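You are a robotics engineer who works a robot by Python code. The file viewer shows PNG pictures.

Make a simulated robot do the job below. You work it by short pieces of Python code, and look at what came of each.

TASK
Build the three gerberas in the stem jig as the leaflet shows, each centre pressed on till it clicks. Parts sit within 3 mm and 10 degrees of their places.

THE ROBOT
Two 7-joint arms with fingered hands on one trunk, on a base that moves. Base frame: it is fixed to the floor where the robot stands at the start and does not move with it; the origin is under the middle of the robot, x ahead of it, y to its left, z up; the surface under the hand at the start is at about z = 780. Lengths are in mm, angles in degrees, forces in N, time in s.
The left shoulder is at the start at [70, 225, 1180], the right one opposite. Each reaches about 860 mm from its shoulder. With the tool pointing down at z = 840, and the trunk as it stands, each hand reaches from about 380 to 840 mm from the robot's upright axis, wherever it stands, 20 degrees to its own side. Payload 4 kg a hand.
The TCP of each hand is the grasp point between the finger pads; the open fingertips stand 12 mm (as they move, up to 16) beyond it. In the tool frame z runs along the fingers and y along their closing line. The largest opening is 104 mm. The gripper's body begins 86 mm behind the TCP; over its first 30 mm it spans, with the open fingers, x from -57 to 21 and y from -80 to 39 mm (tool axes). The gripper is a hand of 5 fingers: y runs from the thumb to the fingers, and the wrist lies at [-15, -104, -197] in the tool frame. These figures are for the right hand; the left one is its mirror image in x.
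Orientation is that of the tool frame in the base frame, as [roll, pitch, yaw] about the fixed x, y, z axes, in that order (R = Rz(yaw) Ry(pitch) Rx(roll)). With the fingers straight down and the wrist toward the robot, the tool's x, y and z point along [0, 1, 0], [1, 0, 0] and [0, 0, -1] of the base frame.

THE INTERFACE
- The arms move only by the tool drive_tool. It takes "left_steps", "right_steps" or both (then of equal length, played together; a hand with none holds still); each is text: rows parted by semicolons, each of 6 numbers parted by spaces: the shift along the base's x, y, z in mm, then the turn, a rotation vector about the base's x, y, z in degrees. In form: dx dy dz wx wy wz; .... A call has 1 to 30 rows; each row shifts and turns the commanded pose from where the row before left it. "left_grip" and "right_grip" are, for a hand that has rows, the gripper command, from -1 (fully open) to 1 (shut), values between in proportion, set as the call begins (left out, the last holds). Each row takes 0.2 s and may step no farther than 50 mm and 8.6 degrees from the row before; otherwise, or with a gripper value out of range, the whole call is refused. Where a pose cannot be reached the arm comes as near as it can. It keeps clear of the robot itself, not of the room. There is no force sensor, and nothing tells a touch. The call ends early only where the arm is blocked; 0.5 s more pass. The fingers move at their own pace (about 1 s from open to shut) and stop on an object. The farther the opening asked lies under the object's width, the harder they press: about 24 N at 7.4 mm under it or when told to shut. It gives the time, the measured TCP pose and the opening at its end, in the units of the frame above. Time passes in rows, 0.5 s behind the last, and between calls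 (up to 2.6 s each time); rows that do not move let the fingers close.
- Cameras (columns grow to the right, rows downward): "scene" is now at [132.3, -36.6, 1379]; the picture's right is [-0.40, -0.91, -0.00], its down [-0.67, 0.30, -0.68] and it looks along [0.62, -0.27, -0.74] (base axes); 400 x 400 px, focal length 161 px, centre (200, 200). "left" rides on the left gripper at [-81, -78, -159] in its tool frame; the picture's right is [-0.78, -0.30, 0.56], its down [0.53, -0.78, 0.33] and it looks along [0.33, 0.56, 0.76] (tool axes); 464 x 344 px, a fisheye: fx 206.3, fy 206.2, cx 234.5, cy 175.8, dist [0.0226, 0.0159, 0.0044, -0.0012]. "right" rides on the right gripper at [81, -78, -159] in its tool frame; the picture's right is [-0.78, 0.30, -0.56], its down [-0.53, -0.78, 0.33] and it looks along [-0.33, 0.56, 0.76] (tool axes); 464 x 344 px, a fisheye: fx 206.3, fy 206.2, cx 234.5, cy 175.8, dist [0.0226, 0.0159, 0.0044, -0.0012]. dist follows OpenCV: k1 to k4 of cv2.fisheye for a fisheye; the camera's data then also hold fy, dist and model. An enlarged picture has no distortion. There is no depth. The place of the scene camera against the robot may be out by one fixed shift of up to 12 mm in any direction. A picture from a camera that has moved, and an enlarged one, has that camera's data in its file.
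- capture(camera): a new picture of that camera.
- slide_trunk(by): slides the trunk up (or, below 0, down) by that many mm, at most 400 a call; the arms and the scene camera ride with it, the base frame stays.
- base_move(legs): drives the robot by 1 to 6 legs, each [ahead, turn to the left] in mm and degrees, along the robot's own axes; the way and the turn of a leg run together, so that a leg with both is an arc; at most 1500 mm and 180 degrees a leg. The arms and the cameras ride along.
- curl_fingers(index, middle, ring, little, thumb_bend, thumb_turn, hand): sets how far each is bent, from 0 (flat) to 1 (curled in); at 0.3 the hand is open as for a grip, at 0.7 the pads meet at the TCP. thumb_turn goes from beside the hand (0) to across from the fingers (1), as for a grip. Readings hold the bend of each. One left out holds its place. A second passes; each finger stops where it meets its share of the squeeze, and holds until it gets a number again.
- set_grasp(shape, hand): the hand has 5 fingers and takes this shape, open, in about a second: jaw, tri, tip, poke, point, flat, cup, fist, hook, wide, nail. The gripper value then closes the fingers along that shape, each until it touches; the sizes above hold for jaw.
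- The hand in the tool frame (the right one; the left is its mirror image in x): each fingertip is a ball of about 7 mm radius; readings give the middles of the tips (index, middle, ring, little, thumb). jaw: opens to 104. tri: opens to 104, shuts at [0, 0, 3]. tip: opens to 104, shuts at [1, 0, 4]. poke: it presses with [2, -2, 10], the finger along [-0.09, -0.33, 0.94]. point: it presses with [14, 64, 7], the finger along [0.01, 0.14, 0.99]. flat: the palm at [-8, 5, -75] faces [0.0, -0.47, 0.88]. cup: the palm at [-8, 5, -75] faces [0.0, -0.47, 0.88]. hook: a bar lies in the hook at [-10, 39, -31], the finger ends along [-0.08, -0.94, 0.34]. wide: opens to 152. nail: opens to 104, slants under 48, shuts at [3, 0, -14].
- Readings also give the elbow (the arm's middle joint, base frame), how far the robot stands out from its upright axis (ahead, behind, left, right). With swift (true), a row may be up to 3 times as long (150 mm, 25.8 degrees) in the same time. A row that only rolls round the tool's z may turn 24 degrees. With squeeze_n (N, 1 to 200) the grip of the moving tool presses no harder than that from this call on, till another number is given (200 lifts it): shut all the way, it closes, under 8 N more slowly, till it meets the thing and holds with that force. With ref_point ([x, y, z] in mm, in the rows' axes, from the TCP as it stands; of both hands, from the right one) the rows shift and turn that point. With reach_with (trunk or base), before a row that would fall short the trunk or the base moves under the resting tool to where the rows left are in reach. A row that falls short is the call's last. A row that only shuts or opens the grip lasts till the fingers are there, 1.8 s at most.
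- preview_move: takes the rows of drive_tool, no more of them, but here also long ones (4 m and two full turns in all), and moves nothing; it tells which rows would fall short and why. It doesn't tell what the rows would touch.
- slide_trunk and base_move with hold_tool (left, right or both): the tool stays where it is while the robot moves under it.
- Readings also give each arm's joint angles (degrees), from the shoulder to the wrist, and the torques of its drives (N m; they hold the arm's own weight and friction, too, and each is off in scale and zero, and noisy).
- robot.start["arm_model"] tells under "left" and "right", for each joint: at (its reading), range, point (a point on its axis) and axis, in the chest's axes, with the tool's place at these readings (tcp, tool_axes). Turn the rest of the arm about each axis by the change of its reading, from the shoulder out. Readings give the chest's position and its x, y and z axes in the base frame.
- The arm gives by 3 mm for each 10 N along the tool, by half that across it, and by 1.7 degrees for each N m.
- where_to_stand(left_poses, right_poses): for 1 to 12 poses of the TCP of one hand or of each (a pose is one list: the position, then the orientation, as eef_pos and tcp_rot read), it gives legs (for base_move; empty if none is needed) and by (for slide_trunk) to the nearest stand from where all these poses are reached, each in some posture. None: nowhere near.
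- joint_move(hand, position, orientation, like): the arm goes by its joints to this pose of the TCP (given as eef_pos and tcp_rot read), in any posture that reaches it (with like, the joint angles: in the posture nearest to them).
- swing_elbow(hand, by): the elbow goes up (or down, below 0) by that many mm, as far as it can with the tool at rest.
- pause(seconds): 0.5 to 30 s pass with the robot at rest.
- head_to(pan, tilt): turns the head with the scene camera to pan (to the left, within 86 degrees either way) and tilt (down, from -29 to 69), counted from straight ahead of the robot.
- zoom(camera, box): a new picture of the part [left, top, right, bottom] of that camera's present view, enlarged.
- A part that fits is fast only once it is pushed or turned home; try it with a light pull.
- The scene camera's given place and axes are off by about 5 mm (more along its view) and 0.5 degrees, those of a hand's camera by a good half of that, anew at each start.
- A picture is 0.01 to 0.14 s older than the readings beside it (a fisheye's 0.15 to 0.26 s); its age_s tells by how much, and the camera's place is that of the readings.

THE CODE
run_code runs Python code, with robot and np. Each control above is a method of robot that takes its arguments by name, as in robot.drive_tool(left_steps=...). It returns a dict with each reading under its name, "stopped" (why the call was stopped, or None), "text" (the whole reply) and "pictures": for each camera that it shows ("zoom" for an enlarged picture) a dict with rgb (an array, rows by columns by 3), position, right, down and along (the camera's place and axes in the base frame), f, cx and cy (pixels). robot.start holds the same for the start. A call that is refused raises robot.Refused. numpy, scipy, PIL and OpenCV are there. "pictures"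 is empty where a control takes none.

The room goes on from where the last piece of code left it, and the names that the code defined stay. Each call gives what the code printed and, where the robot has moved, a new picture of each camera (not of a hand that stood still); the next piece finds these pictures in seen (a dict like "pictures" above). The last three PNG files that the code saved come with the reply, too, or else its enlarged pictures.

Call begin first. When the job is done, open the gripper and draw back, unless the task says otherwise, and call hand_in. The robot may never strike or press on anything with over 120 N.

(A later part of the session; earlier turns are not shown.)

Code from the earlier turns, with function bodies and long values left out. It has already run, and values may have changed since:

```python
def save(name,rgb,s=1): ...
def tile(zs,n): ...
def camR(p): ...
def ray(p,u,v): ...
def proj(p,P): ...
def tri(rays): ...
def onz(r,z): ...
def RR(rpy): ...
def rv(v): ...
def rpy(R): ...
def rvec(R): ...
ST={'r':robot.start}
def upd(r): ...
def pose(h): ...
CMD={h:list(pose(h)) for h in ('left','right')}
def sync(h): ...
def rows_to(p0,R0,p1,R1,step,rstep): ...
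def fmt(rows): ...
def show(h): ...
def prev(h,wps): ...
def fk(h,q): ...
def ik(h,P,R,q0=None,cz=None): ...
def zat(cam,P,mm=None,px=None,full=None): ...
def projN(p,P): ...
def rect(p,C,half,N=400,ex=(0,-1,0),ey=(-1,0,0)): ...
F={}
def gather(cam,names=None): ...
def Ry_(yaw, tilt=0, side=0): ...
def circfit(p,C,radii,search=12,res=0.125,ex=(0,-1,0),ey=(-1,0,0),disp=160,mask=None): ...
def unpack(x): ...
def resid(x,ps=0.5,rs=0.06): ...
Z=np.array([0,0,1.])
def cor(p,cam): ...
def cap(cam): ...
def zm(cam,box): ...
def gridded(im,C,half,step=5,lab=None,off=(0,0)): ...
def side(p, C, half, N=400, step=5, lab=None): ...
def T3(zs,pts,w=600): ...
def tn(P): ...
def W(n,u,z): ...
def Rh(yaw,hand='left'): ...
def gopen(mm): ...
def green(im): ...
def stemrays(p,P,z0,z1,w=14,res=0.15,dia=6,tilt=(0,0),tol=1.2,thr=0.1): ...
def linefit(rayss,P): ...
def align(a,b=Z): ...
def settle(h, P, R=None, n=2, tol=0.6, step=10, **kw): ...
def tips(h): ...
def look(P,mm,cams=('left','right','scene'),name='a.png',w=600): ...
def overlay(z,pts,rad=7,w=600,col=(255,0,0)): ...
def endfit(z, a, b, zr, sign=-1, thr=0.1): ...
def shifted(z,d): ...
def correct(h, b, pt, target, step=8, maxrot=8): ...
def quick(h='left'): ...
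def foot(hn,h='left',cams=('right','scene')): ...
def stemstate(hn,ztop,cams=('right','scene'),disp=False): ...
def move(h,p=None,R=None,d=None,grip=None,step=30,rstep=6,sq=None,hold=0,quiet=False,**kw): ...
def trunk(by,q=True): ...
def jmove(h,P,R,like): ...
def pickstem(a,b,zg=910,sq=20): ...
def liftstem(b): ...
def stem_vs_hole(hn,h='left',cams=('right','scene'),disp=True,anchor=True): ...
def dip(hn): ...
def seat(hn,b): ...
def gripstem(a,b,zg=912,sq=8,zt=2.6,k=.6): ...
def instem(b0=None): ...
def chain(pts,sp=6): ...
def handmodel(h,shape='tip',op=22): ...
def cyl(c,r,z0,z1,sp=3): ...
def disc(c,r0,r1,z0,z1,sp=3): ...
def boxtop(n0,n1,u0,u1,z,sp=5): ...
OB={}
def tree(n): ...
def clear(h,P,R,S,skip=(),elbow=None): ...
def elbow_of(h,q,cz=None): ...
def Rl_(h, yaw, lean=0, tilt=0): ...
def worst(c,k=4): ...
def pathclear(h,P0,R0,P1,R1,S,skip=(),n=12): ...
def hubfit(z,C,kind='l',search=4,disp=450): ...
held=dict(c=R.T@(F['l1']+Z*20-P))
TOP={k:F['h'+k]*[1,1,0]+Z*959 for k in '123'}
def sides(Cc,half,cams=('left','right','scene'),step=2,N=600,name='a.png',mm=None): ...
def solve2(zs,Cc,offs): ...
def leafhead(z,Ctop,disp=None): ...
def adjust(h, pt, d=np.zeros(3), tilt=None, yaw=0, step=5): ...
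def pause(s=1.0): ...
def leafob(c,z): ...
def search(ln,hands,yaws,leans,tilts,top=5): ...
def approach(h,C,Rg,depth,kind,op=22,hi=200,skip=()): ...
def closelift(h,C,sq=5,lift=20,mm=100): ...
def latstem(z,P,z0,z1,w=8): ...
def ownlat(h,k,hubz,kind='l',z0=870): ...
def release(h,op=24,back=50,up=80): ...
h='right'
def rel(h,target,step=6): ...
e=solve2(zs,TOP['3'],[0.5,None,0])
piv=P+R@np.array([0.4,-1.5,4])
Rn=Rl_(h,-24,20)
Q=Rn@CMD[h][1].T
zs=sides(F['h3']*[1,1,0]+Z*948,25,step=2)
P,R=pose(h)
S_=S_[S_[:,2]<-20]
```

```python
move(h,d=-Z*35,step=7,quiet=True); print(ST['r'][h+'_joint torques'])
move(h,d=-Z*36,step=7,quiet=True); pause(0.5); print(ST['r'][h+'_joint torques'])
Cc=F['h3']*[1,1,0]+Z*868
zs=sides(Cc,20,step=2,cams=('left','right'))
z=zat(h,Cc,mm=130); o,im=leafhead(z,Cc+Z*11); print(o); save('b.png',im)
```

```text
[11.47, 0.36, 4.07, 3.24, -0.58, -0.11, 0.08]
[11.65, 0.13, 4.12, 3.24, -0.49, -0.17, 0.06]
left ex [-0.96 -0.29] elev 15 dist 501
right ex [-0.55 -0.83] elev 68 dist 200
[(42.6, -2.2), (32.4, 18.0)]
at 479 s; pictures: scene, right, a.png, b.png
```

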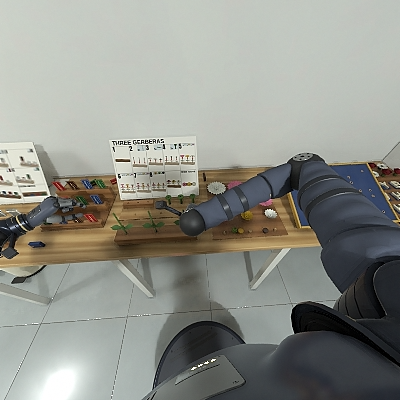

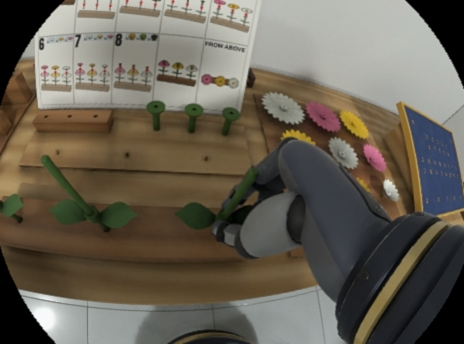

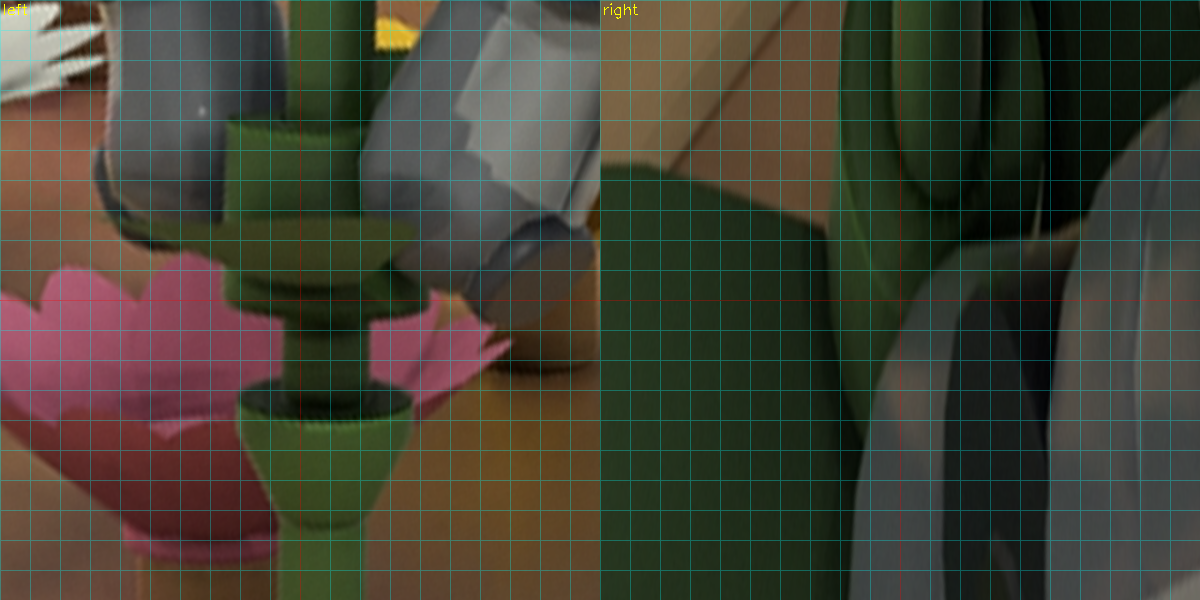

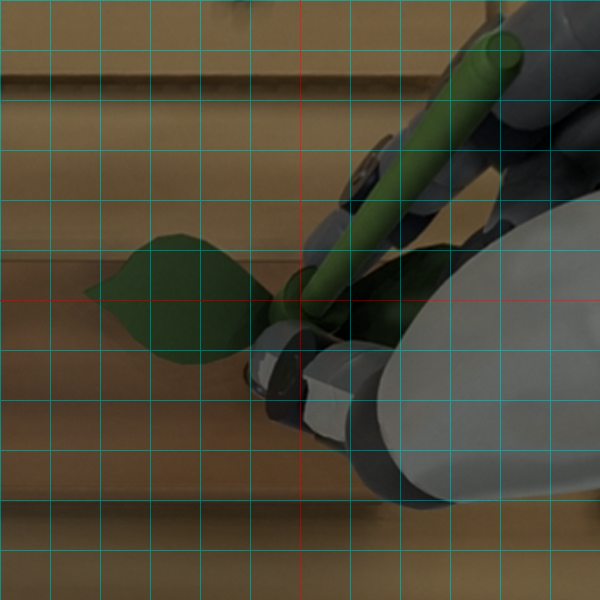

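```python
move(h,d=W(0.3,2,-6.5),step=3,quiet=True); pause(0.5)
release(h)
zs=sides(Cc,20,step=2,cams=('left','right'))
z=zat(h,Cc,mm=130); o,im=leafhead(z,Cc+Z*5); print(o); save('b.png',im)
OB.pop('l3'); OB['leaf3']=leafob(F['h3'],862)
def stemtop(k,cams=('left','right','scene'),z0=880,z1=956):
    rs=[]
    for c in cams:
        z=zat(c,F['h'+k]*[1,1,0]+Z*(z0+z1)/2,mm=max(z1-z0+25,50))
        if z is not None: rs.append(stemrays(z,F['h'+k],z0,z1,w=10,tol=0.8))
    a,b,e=linefit(rs,F['h'+k]*[1,1,0]+Z*959); print(k,'top-hole',tn(a-F['h'+k])[:2],'tilt%',tn(b)[:2]*100,[(int(x[0]),x[1],x[2]) for x in e]); return a,b
for k in '123': TOP[k],_=stemtop(k)
```

```text
left ex [-0.96 -0.29] elev 15 dist 501
right ex [-0.38 -0.92] elev 77 dist 328
[(44.2, -1.3), (30.8, -20.9)]
1 top-hole [-0.06 -0.65] tilt% [0.16 0.3 ] [(131, -0.0, 0.05), (2, -1.36, 0.22), (152, 0.0, 0.03)]
2 top-hole [-0.02 -0.51] tilt% [ 0.52 -0.13] [(146, -0.05, 0.07), (61, -1.91, 0.06), (152, 0.1, 0.11)]
3 top-hole [-0.56 -1.14] tilt% [-0.21 -0.34] [(136, 0.06, 0.05), (88, -0.34, 0.09), (147, 0.1, 0.08)]
at 486 s; pictures: scene, right, a.png, b.png
```

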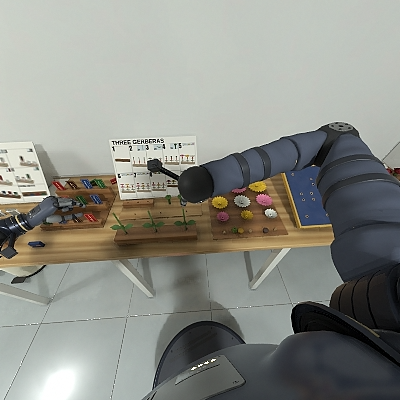

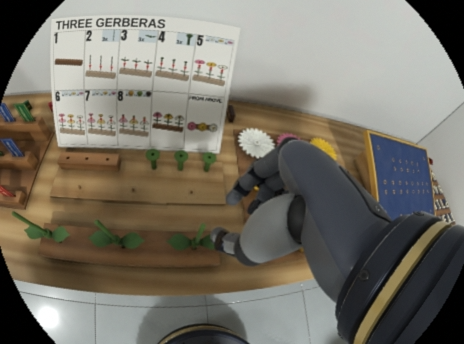

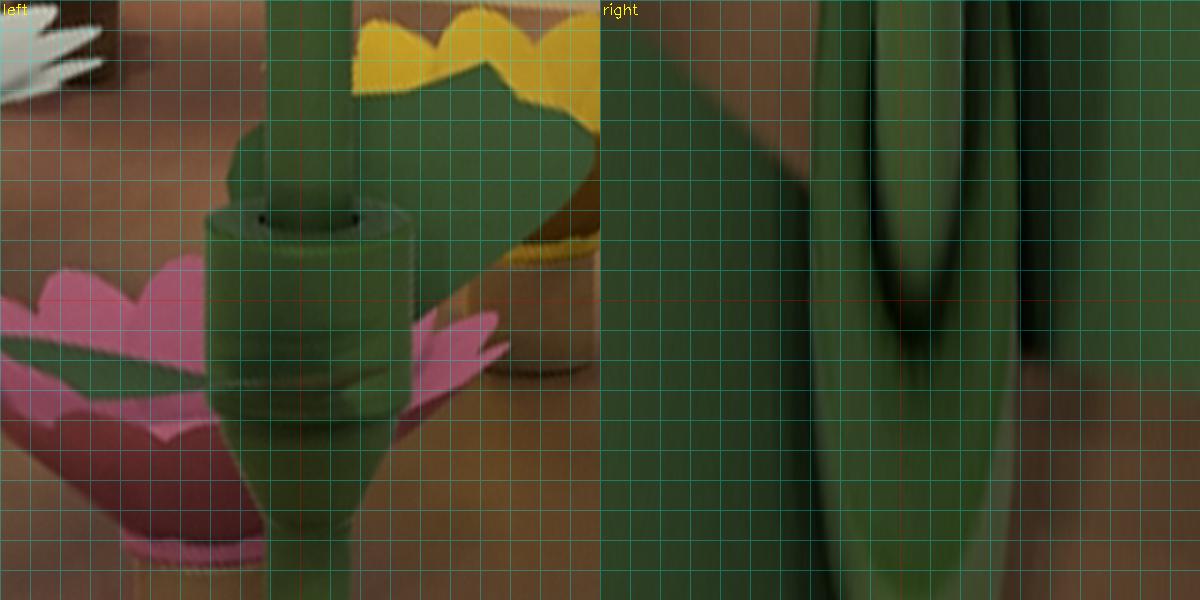

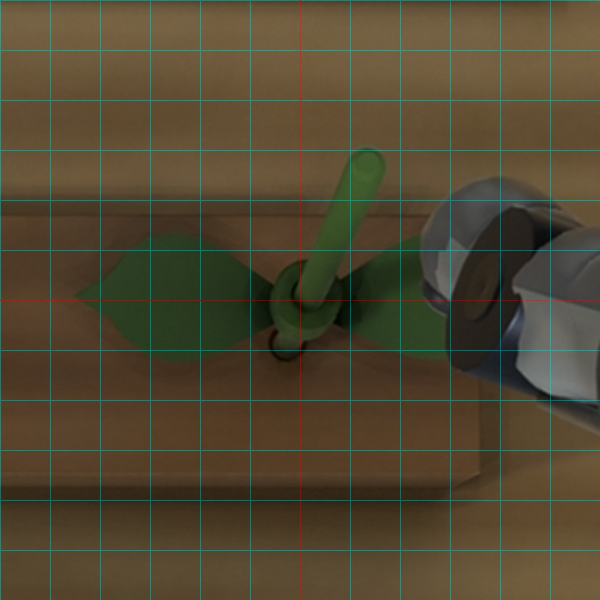

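```python
S_=handmodel('left',op=22)
for cn,skip in (('c1',()),('c2',('c1',)),('c3',('c1','c2'))):
    for yaw,lean in ((0,25),(-15,25),(-15,35),(-30,25),(-30,35)):
        R=Rl_('left',yaw,lean); P=F[cn]-Z*22-R[:,2]*3.4; q=ik('left',P,R,q0=[62,6,-80,50,56,-40,41])
        c=clear('left',P,R,S_,skip,elbow_of('left',q[0])); print(cn,yaw,lean,q,worst(c,4))
```

```text
c1 0 25 (array([ 67., -16., -67.,   7.,  89., -34.,  -8.]), 12.1, 5) [('c1', 3.1), ('table', 21.8), ('rack', 23.2), ('stem2', 35.8)]
c1 -15 25 (array([ 69., -14., -74.,   7., 107., -41., -28.]), 35.2, 5) [('c1', 3.0), ('table', 21.8), ('rack', 24.8), ('leaflet', 33.1)]
c1 -15 35 (array([ 67., -12., -60.,   7., 104., -45., -31.]), 47.5, 5) [('c1', 4.6), ('stem1', 12.7), ('rack', 14.7), ('table', 21.9)]
c1 -30 25 (array([ 70., -13., -84.,   7., 122., -49., -42.]), 61.3, 5) [('c1', 3.0), ('table', 21.8), ('leaflet', 22.2), ('rack', 32.7)]
c1 -30 35 (array([ 68., -11., -68.,   7., 114., -53., -42.]), 78.2, 5) [('c1', 4.6), ('leaflet', 13.5), ('stem1', 18.5), ('table', 21.9)]
c2 0 25 (array([ 67., -21., -72.,   7.,  87., -31.,   1.]), 14.4, 2) [('c2', 3.1), ('stem2', 14.9), ('table', 21.9), ('leaflet', 36.2)]
c2 -15 25 (array([ 68., -19., -72.,   7., 100., -38., -22.]), 35.8, 4) [('c2', 3.1), ('table', 21.9), ('stem2', 25.5), ('leaflet', 33.2)]
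c2 -15 35 (array([ 66., -17., -67.,   7., 108., -41., -27.]), 46.2, 5) [('c2', 4.5), ('table', 22.0), ('stem2', 24.6), ('leaflet', 27.2)]
c2 -30 25 (array([ 69., -18., -77.,   7., 112., -46., -37.]), 61.0, 5) [('c2', 3.0), ('table', 21.9), ('leaflet', 22.3), ('c3', 34.8)]
c2 -30 35 (array([ 67., -16., -68.,   7., 111., -50., -38.]), 76.3, 5) [('c2', 4.6), ('leaflet', 13.6), ('table', 22.0), ('c3', 35.8)]
c3 0 25 (array([ 67., -23., -90.,  12.,  92., -28.,  15.]), 22.2, 0) [('c3', 3.2), ('table', 22.0), ('stem2', 28.8), ('leaflet', 36.3)]
c3 -15 25 (array([ 68., -23., -90.,   8., 113., -34., -15.]), 41.0, 0) [('c3', 3.1), ('table', 22.0), ('stem2', 25.0), ('leaflet', 33.3)]
c3 -15 35 (array([ 65., -22., -65.,   7., 102., -38., -22.]), 49.4, 1) [('c3', 4.5), ('stem2', 6.9), ('table', 22.0), ('leaflet', 27.3)]
c3 -30 25 (array([ 68., -23., -75.,   7., 106., -42., -33.]), 64.9, 0) [('c3', 3.1), ('table', 22.0), ('leaflet', 22.4), ('stem2', 29.3)]
c3 -30 35 (array([ 67., -21., -71.,   7., 111., -46., -34.]), 78.6, 2) [('c3', 4.6), ('leaflet', 13.7), ('stem2', 17.4), ('table', 22.0)]
at 486 s; pictures: none, as the robot has not moved
```

```python
h='right'; S_=handmodel(h,op=24)
for cn,skip in (('c3',()),('c2',('c3',)),('c1',('c3','c2'))):
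    for yaw,lean in ((0,28),(15,28),(30,28)):
        R=Rl_(h,yaw,lean); P=F[cn]-Z*22-R[:,2]*3.4; q=ik(h,P,R,q0=[62,20,-80,60,40,-50,70])
        c=clear(h,P,R,S_,skip,elbow_of(h,q[0])); print(cn,yaw,lean,q,worst(c,4))
for k in '123':
    R=Rl_(h,45,28); print(ik(h,TOP[k]+Z*35,R,q0=[62,20,-80,60,40,-50,70]),ik(h,TOP[k]-Z*55,R,q0=[62,20,-80,60,40,-50,70]))
```

```text
c3 0 28 (array([ 38.,  36., -45.,  78.,  36., -45.,  61.]), 0.0, 59) [('c3', 3.6), ('table', 22.0), ('leaflet', 35.4), ('My', 40.3)]
c3 15 28 (array([ 42.,  36., -45.,  70.,  60., -42.,  30.]), 0.0, 59) [('c3', 3.6), ('table', 22.0), ('leaflet', 34.7), ('c2', 40.1)]
c3 30 28 (array([ 44.,  31., -37.,  58.,  75., -51.,  -2.]), 0.0, 54) [('c3', 3.8), ('leaflet', 21.9), ('table', 22.0), ('c2', 35.1)]
c2 0 28 (array([ 43.,  29., -49.,  73.,  31., -46.,  66.]), 0.0, 52) [('c2', 3.6), ('table', 21.9), ('leaflet', 35.3), ('peg3', 43.6)]
c2 15 28 (array([ 47.,  30., -51.,  66.,  55., -41.,  37.]), 0.0, 53) [('c2', 3.6), ('table', 21.9), ('leaflet', 31.6), ('c1', 40.2)]
c2 30 28 (array([ 48.,  26., -44.,  54.,  73., -47.,   3.]), 0.0, 49) [('c2', 3.7), ('leaflet', 20.2), ('table', 21.9), ('c1', 35.1)]
c1 0 28 (array([ 49.,  22., -56.,  66.,  28., -46.,  72.]), 0.0, 45) [('c1', 3.5), ('table', 21.8), ('leaflet', 35.2), ('stem3', 38.7)]
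c1 15 28 (array([ 52.,  23., -57.,  59.,  52., -39.,  43.]), 0.0, 46) [('c1', 3.6), ('table', 21.8), ('leaflet', 31.5), ('peg2', 56.2)]
c1 30 28 (array([ 54.,  19., -51.,  46.,  73., -43.,   6.]), 0.0, 42) [('c1', 3.7), ('leaflet', 20.1), ('table', 21.8), ('peg2', 60.6)]
(array([ 72.,  15., -73.,  80.,  67., -54.,  46.]), 0.0, 38) (array([ 62.,  13., -71.,  75.,  61., -48.,  41.]), 0.0, 36)
(array([ 66.,  35., -67., 100.,  70., -56.,  44.]), 0.0, 44) (array([ 53.,  33., -63.,  95.,  63., -52.,  37.]), 0.0, 49)
(array([ 57.,  56., -58., 111.,  81., -55.,  32.]), 0.0, 33) (array([ 42.,  51., -54., 106.,  74., -50.,  25.]), 0.0, 38)
at 486 s; pictures: none, as the robot has not moved
```

```python
def calyx_approach(cn,yaw=10,lean=28):
    Rg=Rl_(h,yaw,lean); C=F[cn]-Z*23
    Pg=C-Rg[:,2]*3.4+Rg[:,1]*0.8; sd=-Rg[:,0]*[1,1,0]; sd/=np.linalg.norm(sd)
    P,R=pose(h); S_=handmodel(h,op=26); P1=Pg+sd*28
    move(h,P*[1,1,0]+Z*max(P[2],1020),quiet=True,grip=gopen(26)); move(h,P1*[1,1,0]+Z*1020,Rg,quiet=True)
    print(pathclear(h,P1+Z*200,Rg,P1,Rg,S_),pathclear(h,P1,Rg,Pg,Rg,S_))
    move(h,P1+Z*60,quiet=True); pause(0.5); rel(h,P1,step=15); 
    z=zat(h,F[cn],mm=60); H,sc,d=hubfit(z,F[cn],'c'); print('seen',tn(H-F[cn]),sc)
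    if sc>.17: Pg=Pg+(H-F[cn])*0.8
    rel(h,Pg); show(h); return Pg
Pg=calyx_approach('c3')
zs=look(F['c3']-Z*20,90)
```

```text
[('c3', 11.9), ('table', 21.0), ('Lw', 26.1), ('leaflet', 28.6), ('My', 31.3)] [('c3', 3.2), ('table', 21.0), ('Lw', 26.1), ('leaflet', 28.6), ('My', 31.3)]
right miss [ 0.99 -0.68  0.82]
seen [ 1.36 -0.09  0.  ] 0.28025856614112854
right miss [-0.01  0.52 -0.28]
right t 494.6 pos [ 675.1 -226.5  816.5] err [-0.34 -1.07  1.56] rerr [-0.05 -0.26 -0.2 ] open 27.3 q [  70.   44. -100.   72.   62.  -20.   67.]
at 495 s; pictures: scene, right, a.png
```

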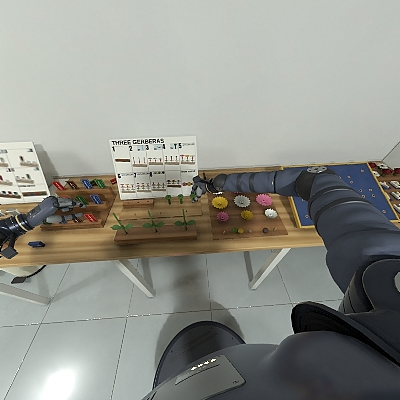

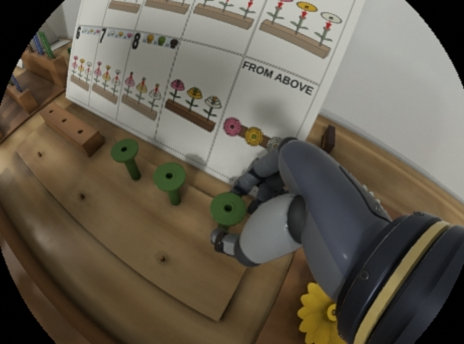

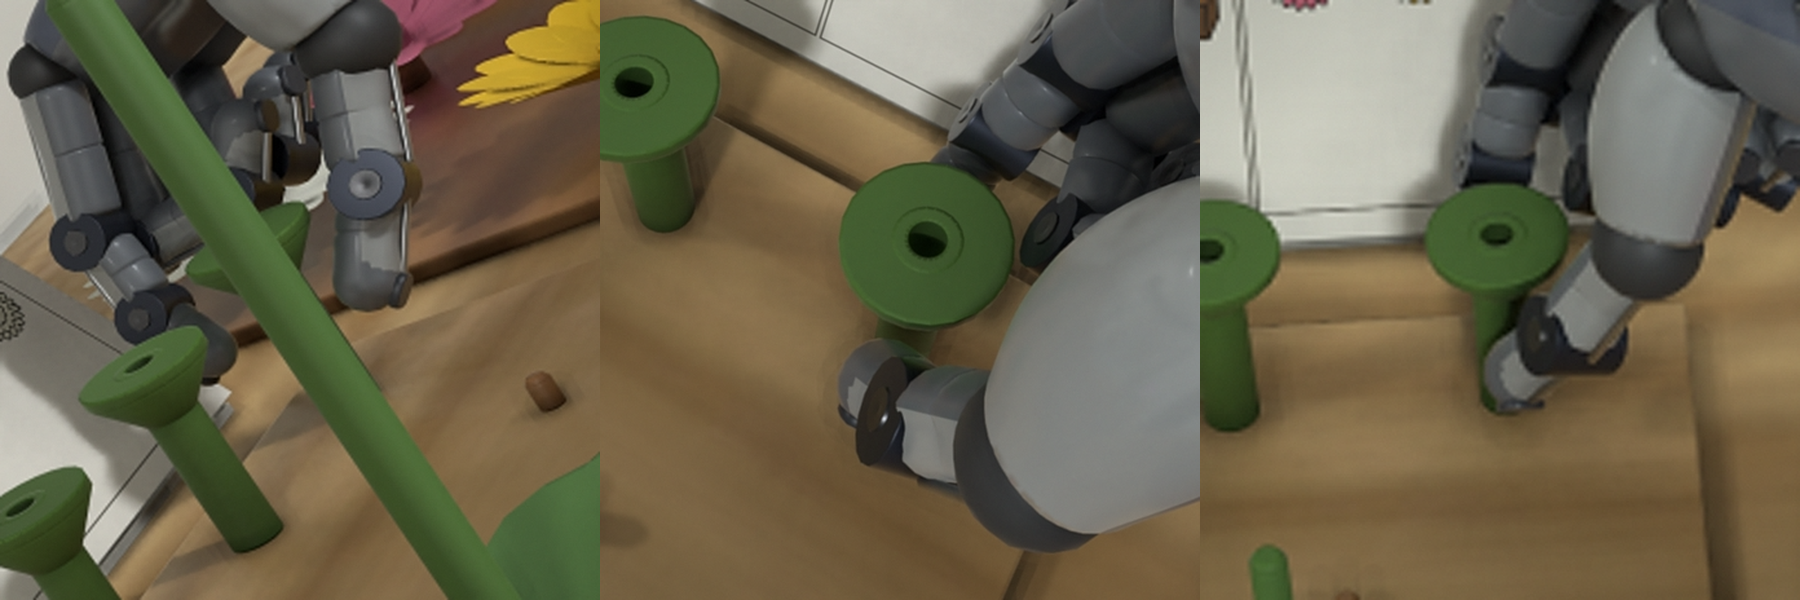

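```python
zs=closelift(h,F['c3'])
zs=sides(F['c3']-Z*5,35,step=5)
```

```text
[  1.   10.3   4.   -8.8  -4.3 -53.3   0.7 -13.5   3.2] 7.4
[  1.   10.3   4.   -8.8  -4.3 -53.3   0.7 -13.5   3.2] 7.4
left ex [-0.84 -0.54] elev 15 dist 617
right ex [ 0.28 -0.96] elev 67 dist 194
scene ex [ 0.02 -1.  ] elev 46 dist 807
at 500 s; pictures: scene, right, b.png, a.png
```

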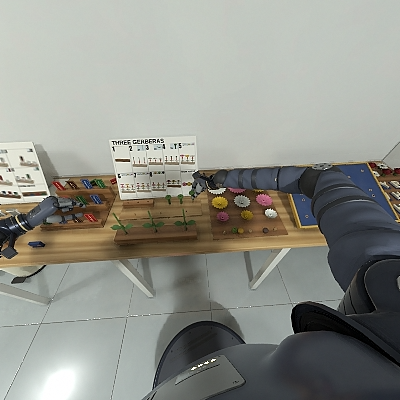

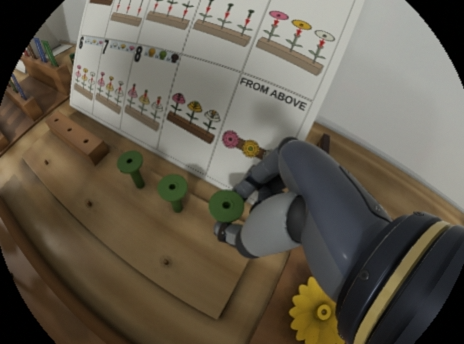

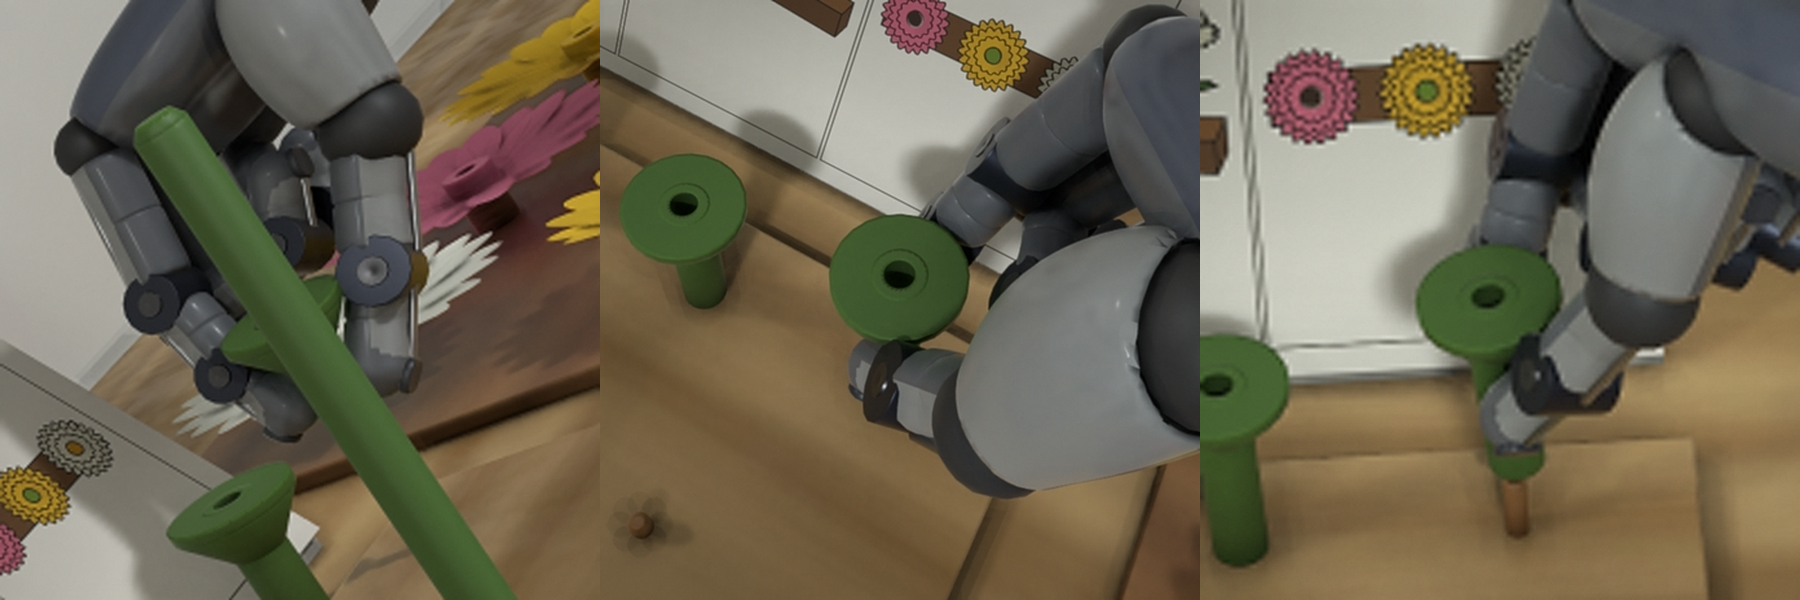

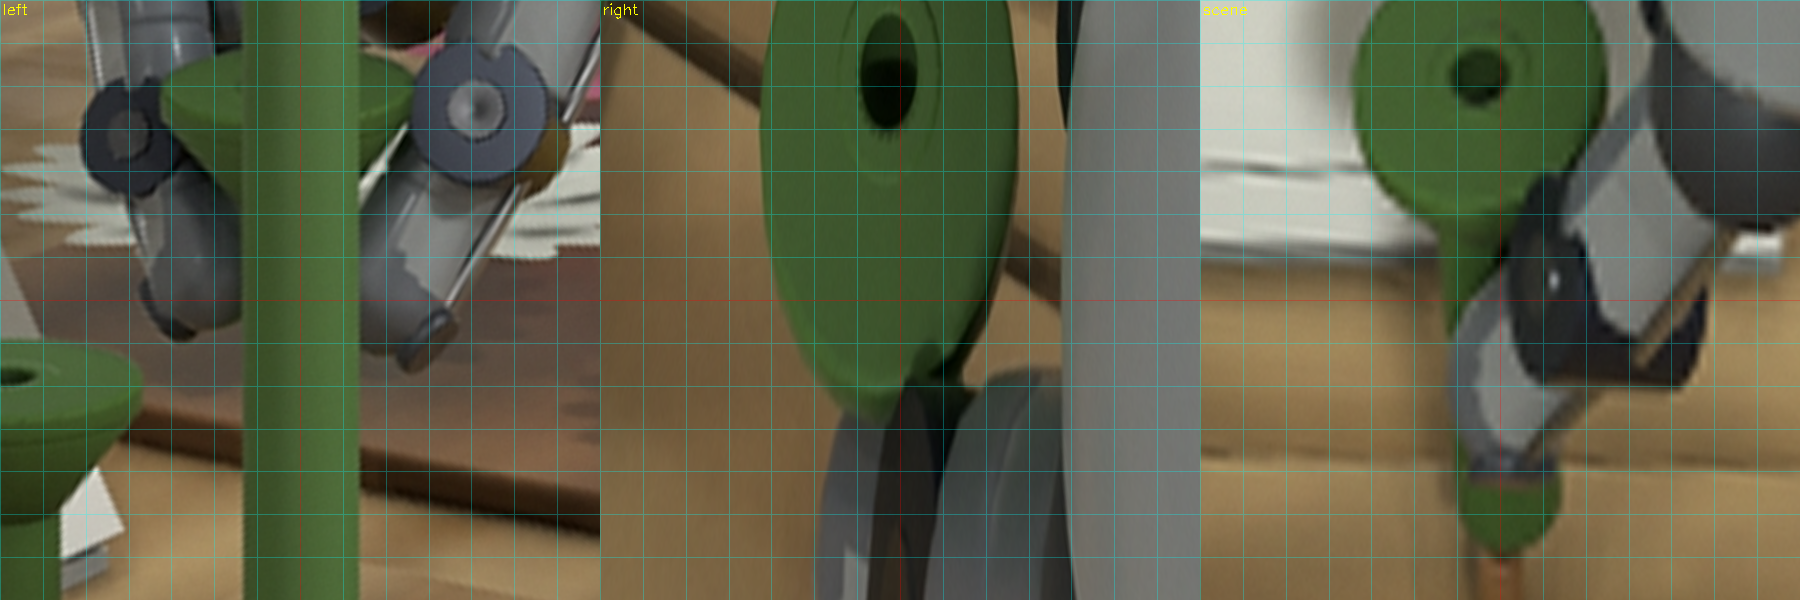

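```python
move(h,d=Z*25,step=5,quiet=True); move(h,d=Z*175,step=20,quiet=True)
def over(k,yawadd,hgt):
    Rn=rv([0,0,yawadd])@CMD[h][1]
    move(h,d=(TOP[k]+Z*(hgt+10)-Rn@held['c']-pose(h)[0]),R=Rn,step=20,rstep=3,quiet=True); pause(0.6)
    rel(h,TOP[k]+Z*hgt-Rn@held['c']); show(h)
over('1',35,52+10)
zs=sides(TOP['1']+Z*28,40,step=5,cams=('left','scene'),N=800)
```

```text
right miss [0.47 0.74 1.99]
right t 509.7 pos [ 601.2  105.7 1002.7] err [ 0.16 -1.31  1.03] rerr [ 0.33 -0.24 -0.05] open 9.2 q [ 87.  17. -93.  80.  81. -40.  52.]
left ex [-0.84 -0.54] elev 1 dist 256
scene ex [ 0.62 -0.79] elev 41 dist 638
at 510 s; pictures: scene, right, a.png
```

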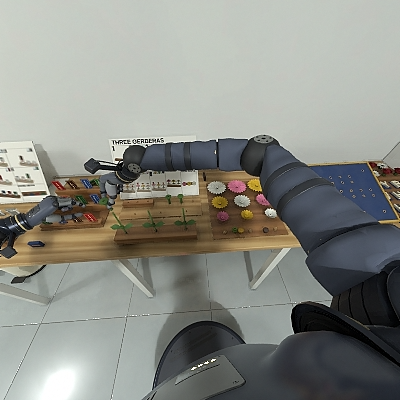

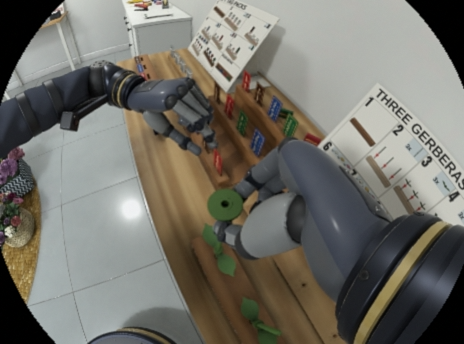

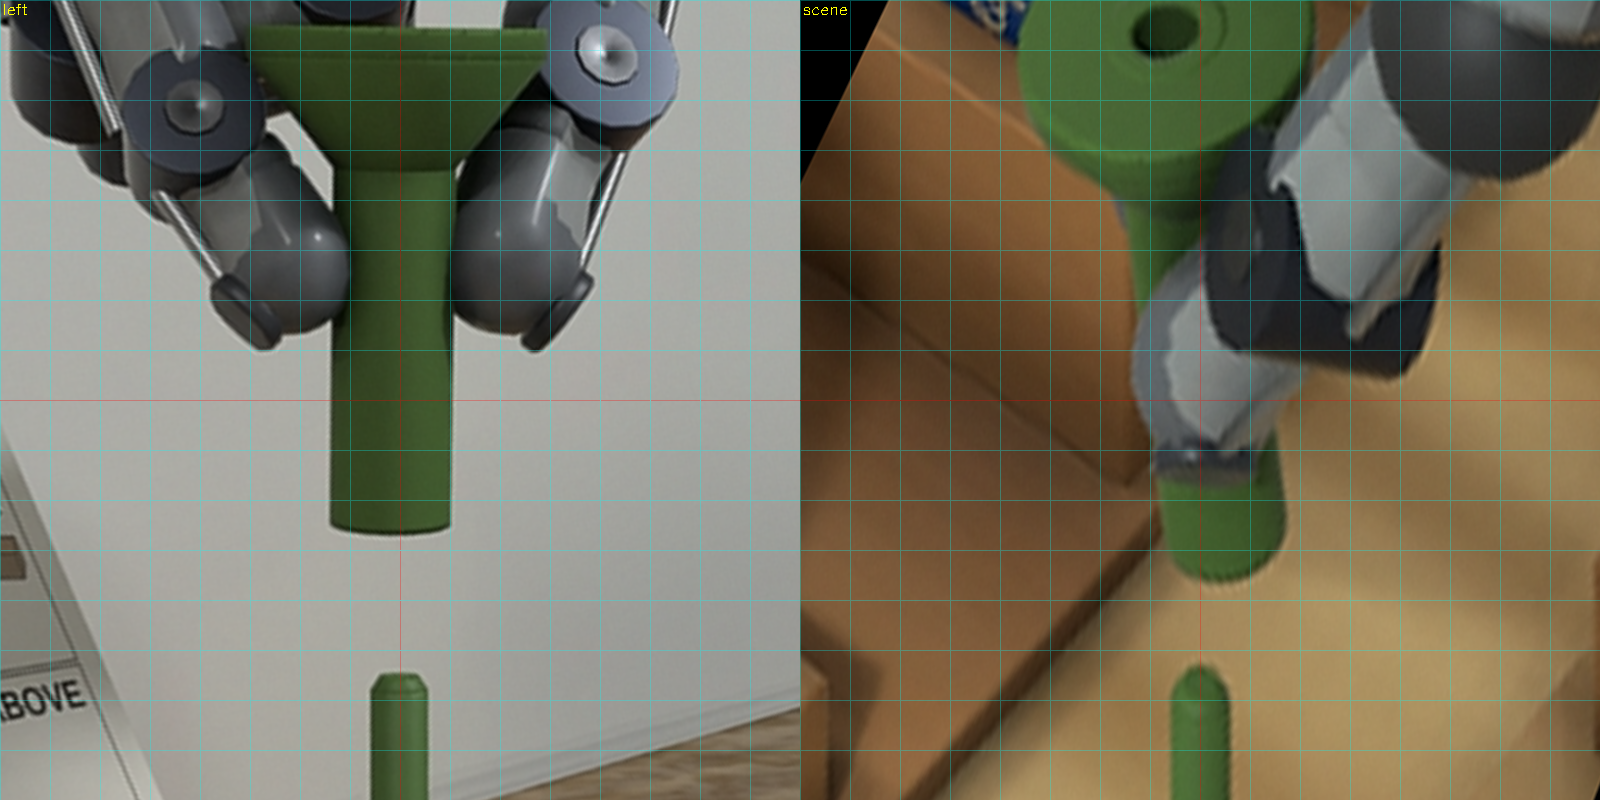

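```python
e=solve2(zs,TOP['1'],[-0.9,2.3]); t=solve2(zs,TOP['1'],[0.011,-0.114]); print(tn(e),tn(t))
adjust(h,TOP['1']+Z*15.5+e,-e-Z*12,t)
zs=sides(TOP['1']+Z*24,33.33,step=5,cams=('left','scene'),N=800)
```

```text
[ 1.97 -1.38  0.  ] [-0.07  0.09  0.  ]
left ex [-0.84 -0.54] elev 2 dist 256
scene ex [ 0.62 -0.79] elev 42 dist 640
at 512 s; pictures: scene, right, a.png
```

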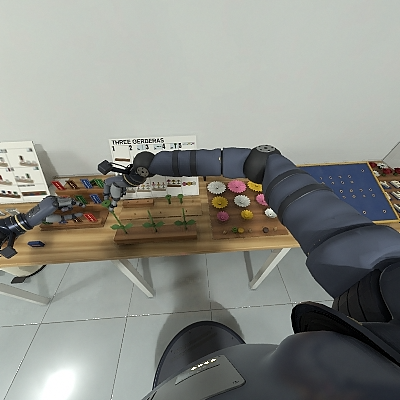

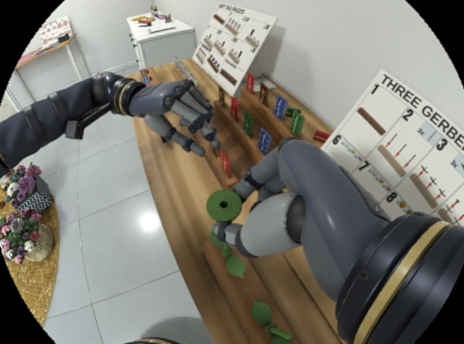

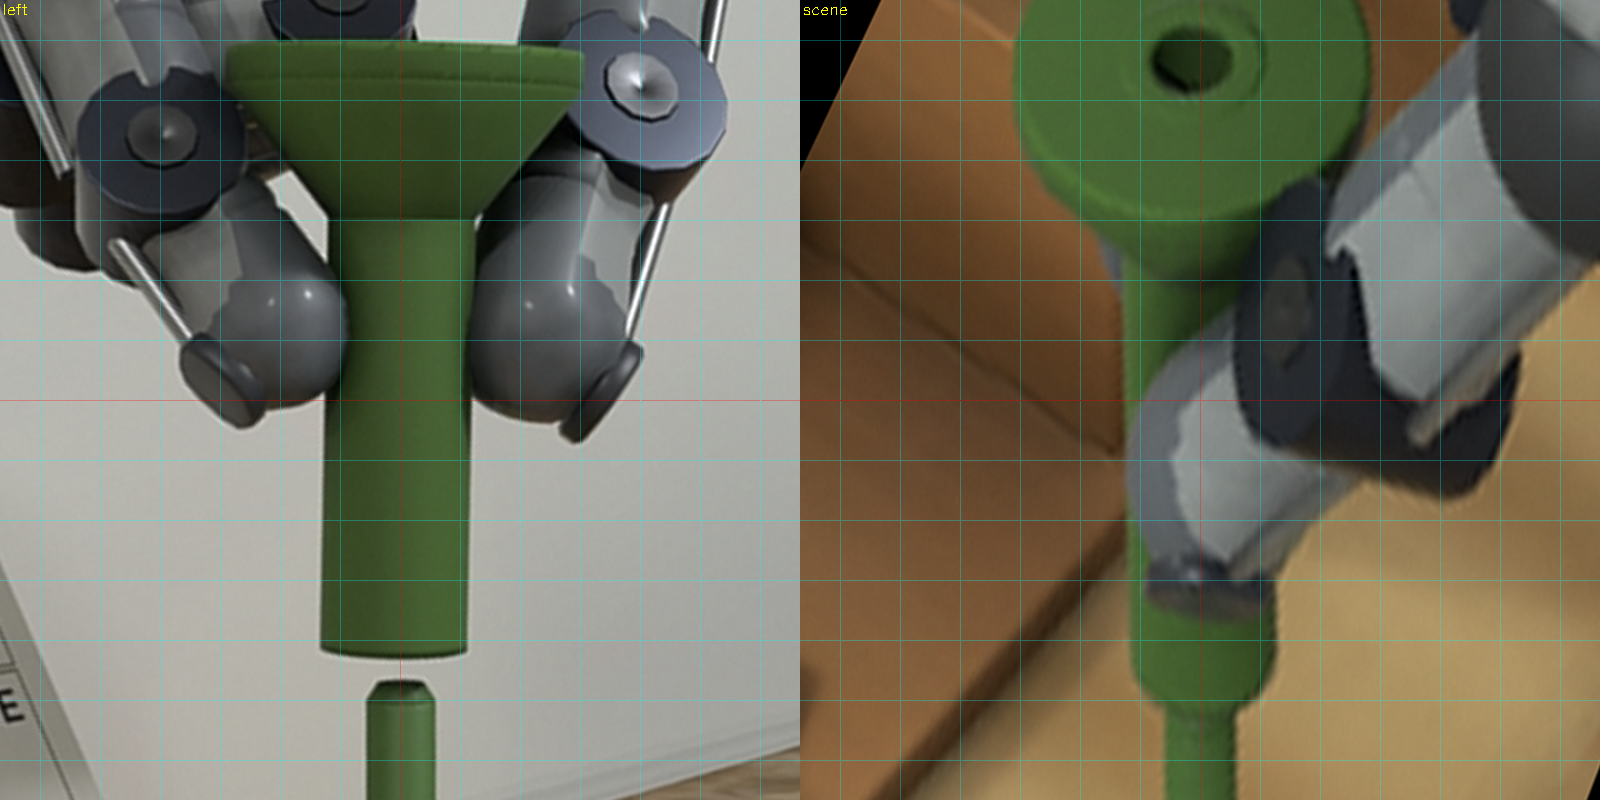

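```python
def tq(): print(np.array(ST['r'][h+'_joint torques']),tn(pose(h)[0]))
e=solve2(zs,TOP['1'],[-0.54,0.2]); t=solve2(zs,TOP['1'],[0.02,-0.02])
adjust(h,TOP['1']+Z*3,-e,t); tq()
move(h,d=-Z*10,step=2.5,quiet=True); tq(); move(h,d=-Z*15,step=4,quiet=True); pause(0.5); tq()
zs=sides(TOP['1']+Z*0,33.33,step=5,cams=('left','scene'),N=800)
```

```text
[15.99 -0.58  5.58  1.9   0.02  0.96  0.02] [527.28 304.85 990.2 ]
[15.57 -0.91  5.37  1.92 -0.02  1.04  0.01] [527.5  303.97 979.8 ]
[16.02 -0.53  5.3   2.22  0.02  0.98  0.05] [528.34 304.28 966.  ]
left ex [-0.84 -0.54] elev 8 dist 258
scene ex [ 0.62 -0.79] elev 43 dist 658
at 516 s; pictures: scene, right, a.png
```

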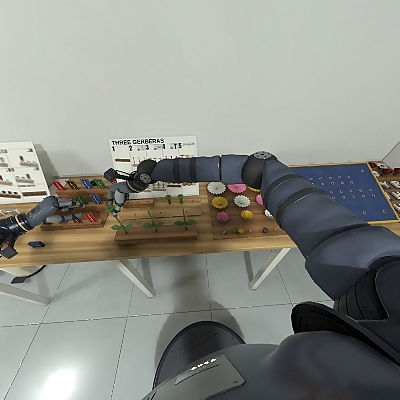

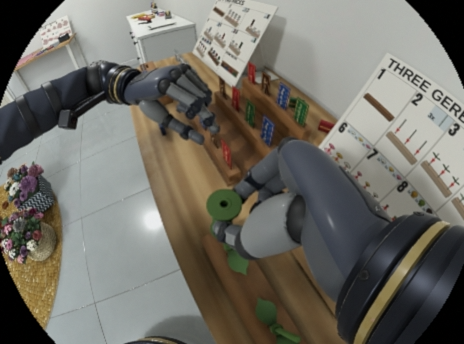

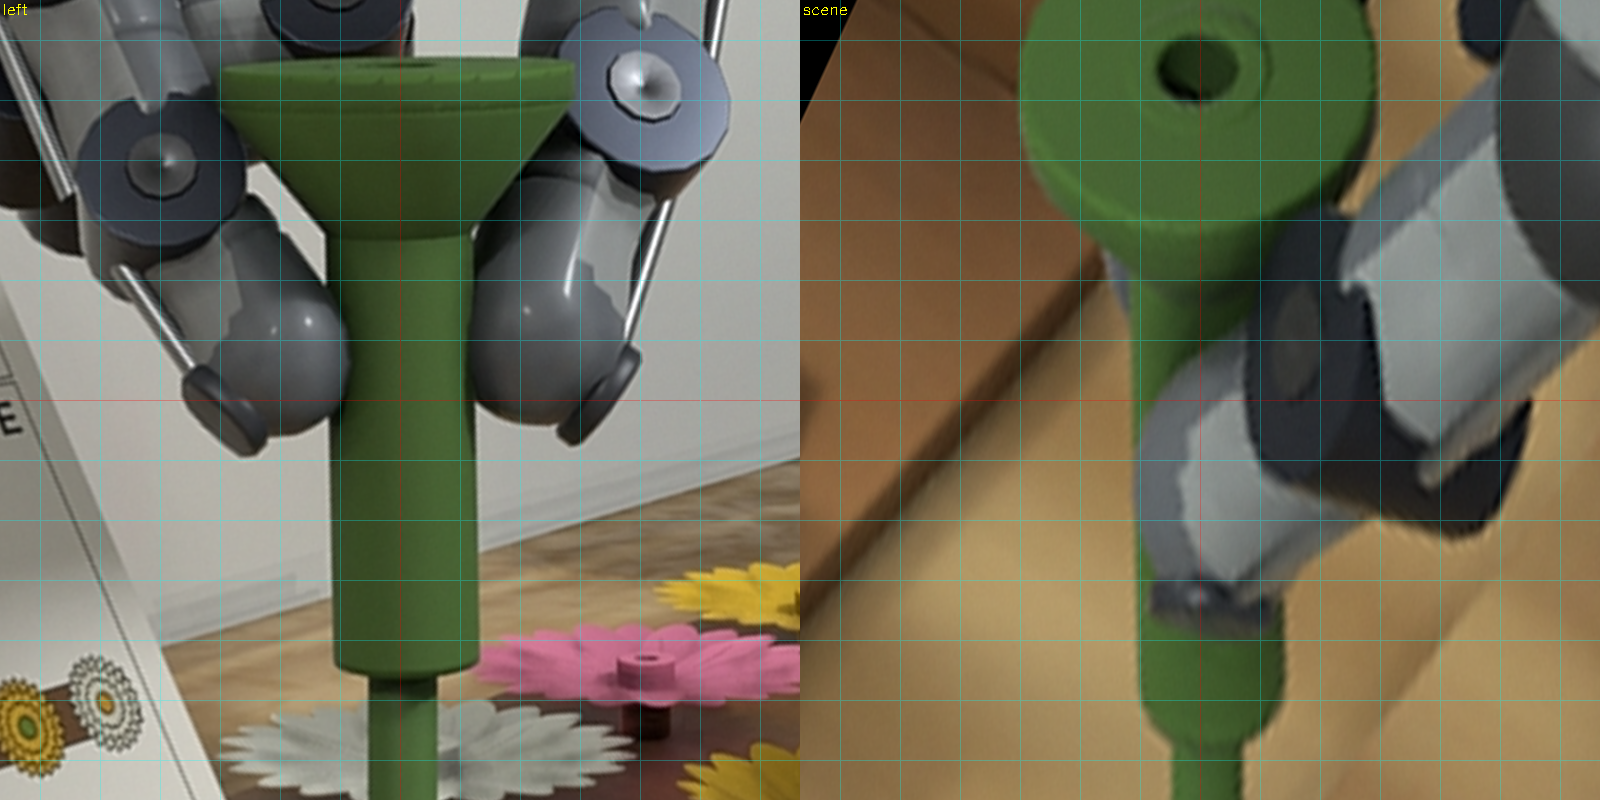

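```python
def calyx_down(k,dist):
    P,R=pose(h); print(worst(clear(h,P-Z*dist,R,handmodel(h,op=26),('stem'+k,),np.array(ST['r'][h+'_elbow'])-Z*30)))
    move(h,d=-Z*(dist-8),step=7,quiet=True); tq(); move(h,d=-Z*7.5,step=3,quiet=True); pause(0.5); tq()
    sides(F['h'+k]*[1,1,0]+Z*895,40,step=5,cams=('left','scene'),N=600,name='b.png')
    move(h,grip=gopen(26),hold=3,quiet=True); pause(0.5)
    R=CMD[h][1]; sd=-R[:,0]*[1,1,0]; sd/=np.linalg.norm(sd)
    move(h,d=sd*32,step=8,quiet=True); move(h,d=Z*115,step=25,quiet=True); pause(0.5)
    sides(F['h'+k]*[1,1,0]+Z*910,60,step=5,cams=('left','scene'),N=720)
    OB['cal'+k]=disc(F['h'+k],1,15,924,924)
calyx_down('1',63.7); OB.pop('c3')
```

```text
[('stem2', 20.7), ('leaf1', 24.6), ('leaf2', 54.8), ('stem3', 70.8)]
[15.51 -0.72  5.19  2.36  0.09  1.01 -0.01] [526.88 303.64 908.7 ]
[16.27 -0.91  4.76  3.05  0.06  0.93  0.03] [527.17 304.28 902.6 ]
left ex [-0.84 -0.55] elev 21 dist 274
scene ex [ 0.62 -0.79] elev 47 dist 705
left ex [-0.84 -0.55] elev 18 dist 269
scene ex [ 0.62 -0.79] elev 46 dist 692
at 525 s; pictures: scene, right, b.png, a.png
```

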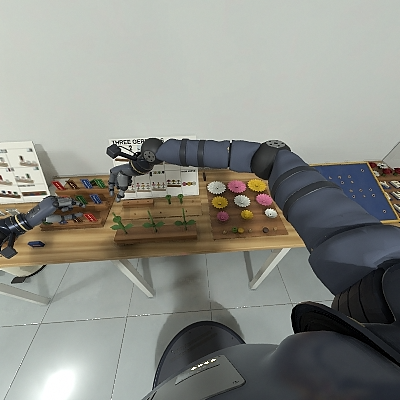

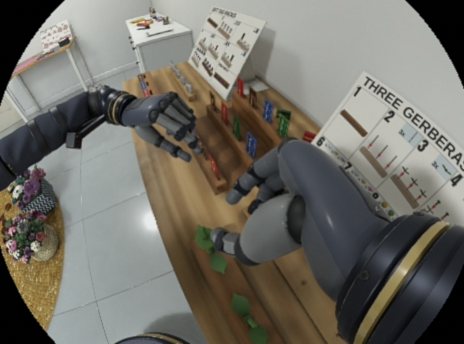

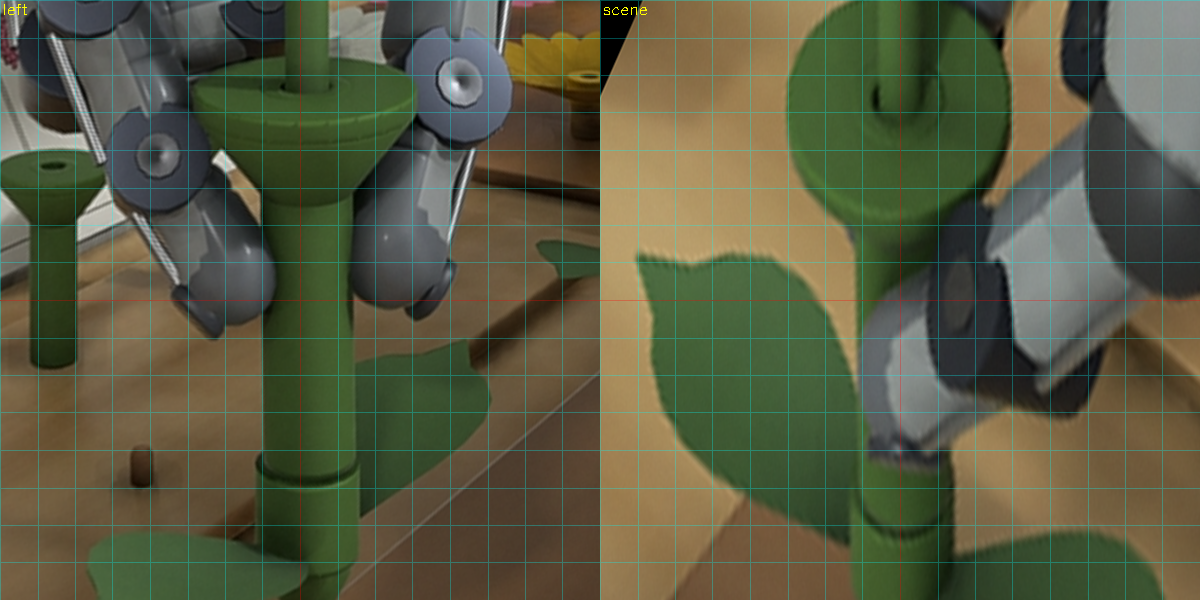

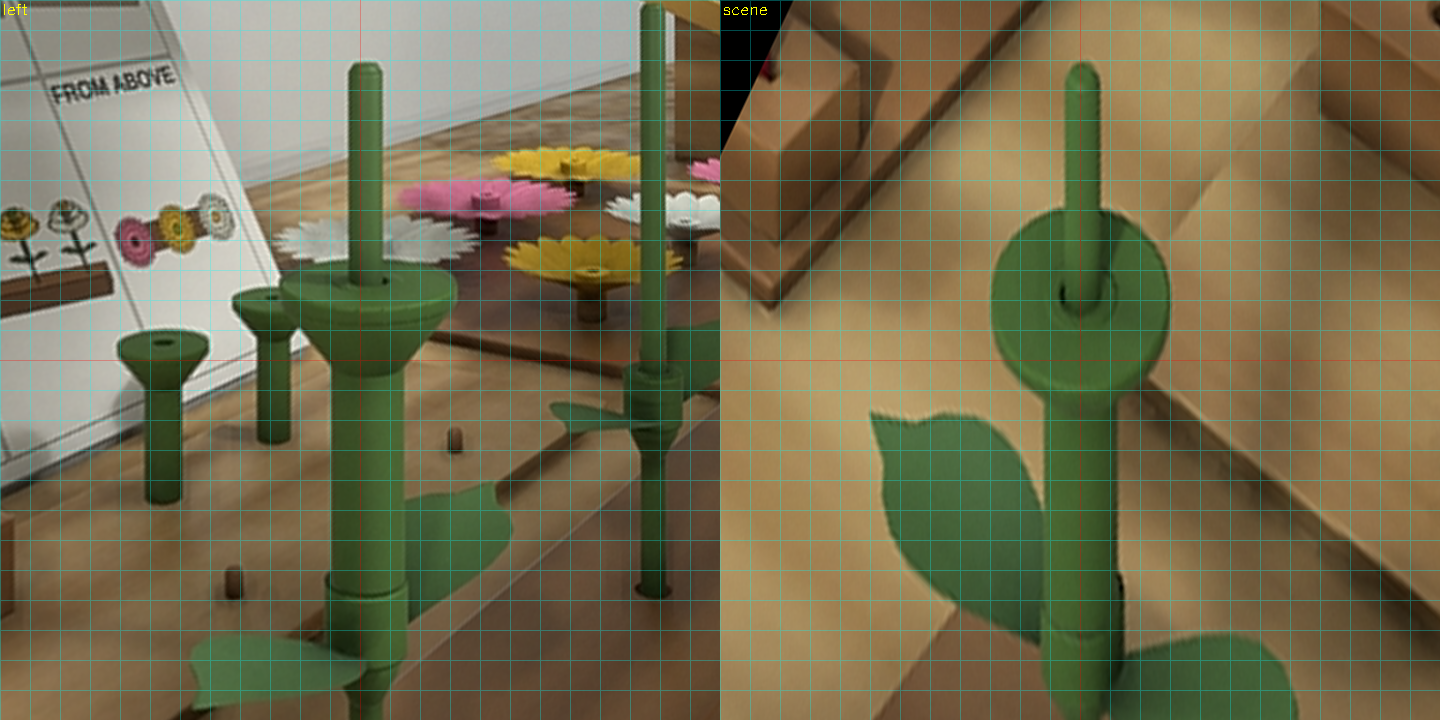

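```python
Pg=calyx_approach('c2',10,32)
zs=closelift(h,F['c2']); assert ST['r'][h+'_opening']>4
move(h,d=Z*25,step=5,quiet=True); move(h,d=Z*175,step=20,quiet=True); OB.pop('c2')
over('2',30,50+10)
zs=sides(TOP['2']+Z*28,40,step=5,cams=('left','scene'),N=800)
```

```text
[('c2', 12.0), ('table', 20.9), ('leaflet', 27.9), ('peg3', 43.1), ('Lw', 58.6)] [('c2', 4.4), ('table', 20.9), ('leaflet', 27.9), ('peg3', 40.9), ('c1', 42.3)]
right miss [1.51 1.15 0.92]
seen [ 0.23 -0.18  0.  ] 0.277458518743515
right miss [-2.17  0.58  0.22]
right t 533.3 pos [ 692.9 -169.3  816.8] err [-2.41 -1.    0.16] rerr [ 0.04 -0.35 -0.18] open 25.0 q [ 67.  37. -95.  67.  59. -20.  71.]
[  0.9   9.7   3.9  -9.1  -3.9 -53.   -0.6 -12.9   2.8] 6.7
[  0.9   9.7   3.9  -9.1  -3.9 -53.   -0.6 -12.9   2.8] 6.7
right miss [-0.17  0.65  0.09]
right t 547.6 pos [554.  -11.6 999.2] err [-1.87 -1.76 -0.66] rerr [ 0.27 -0.44  0.02] open 0.0 q [ 85.  40. -93. 102.  75. -38.  58.]
left ex [-0.93 -0.38] elev 1 dist 367
scene ex [ 0.41 -0.91] elev 45 dist 590
at 548 s; pictures: scene, right, b.png, a.png
```

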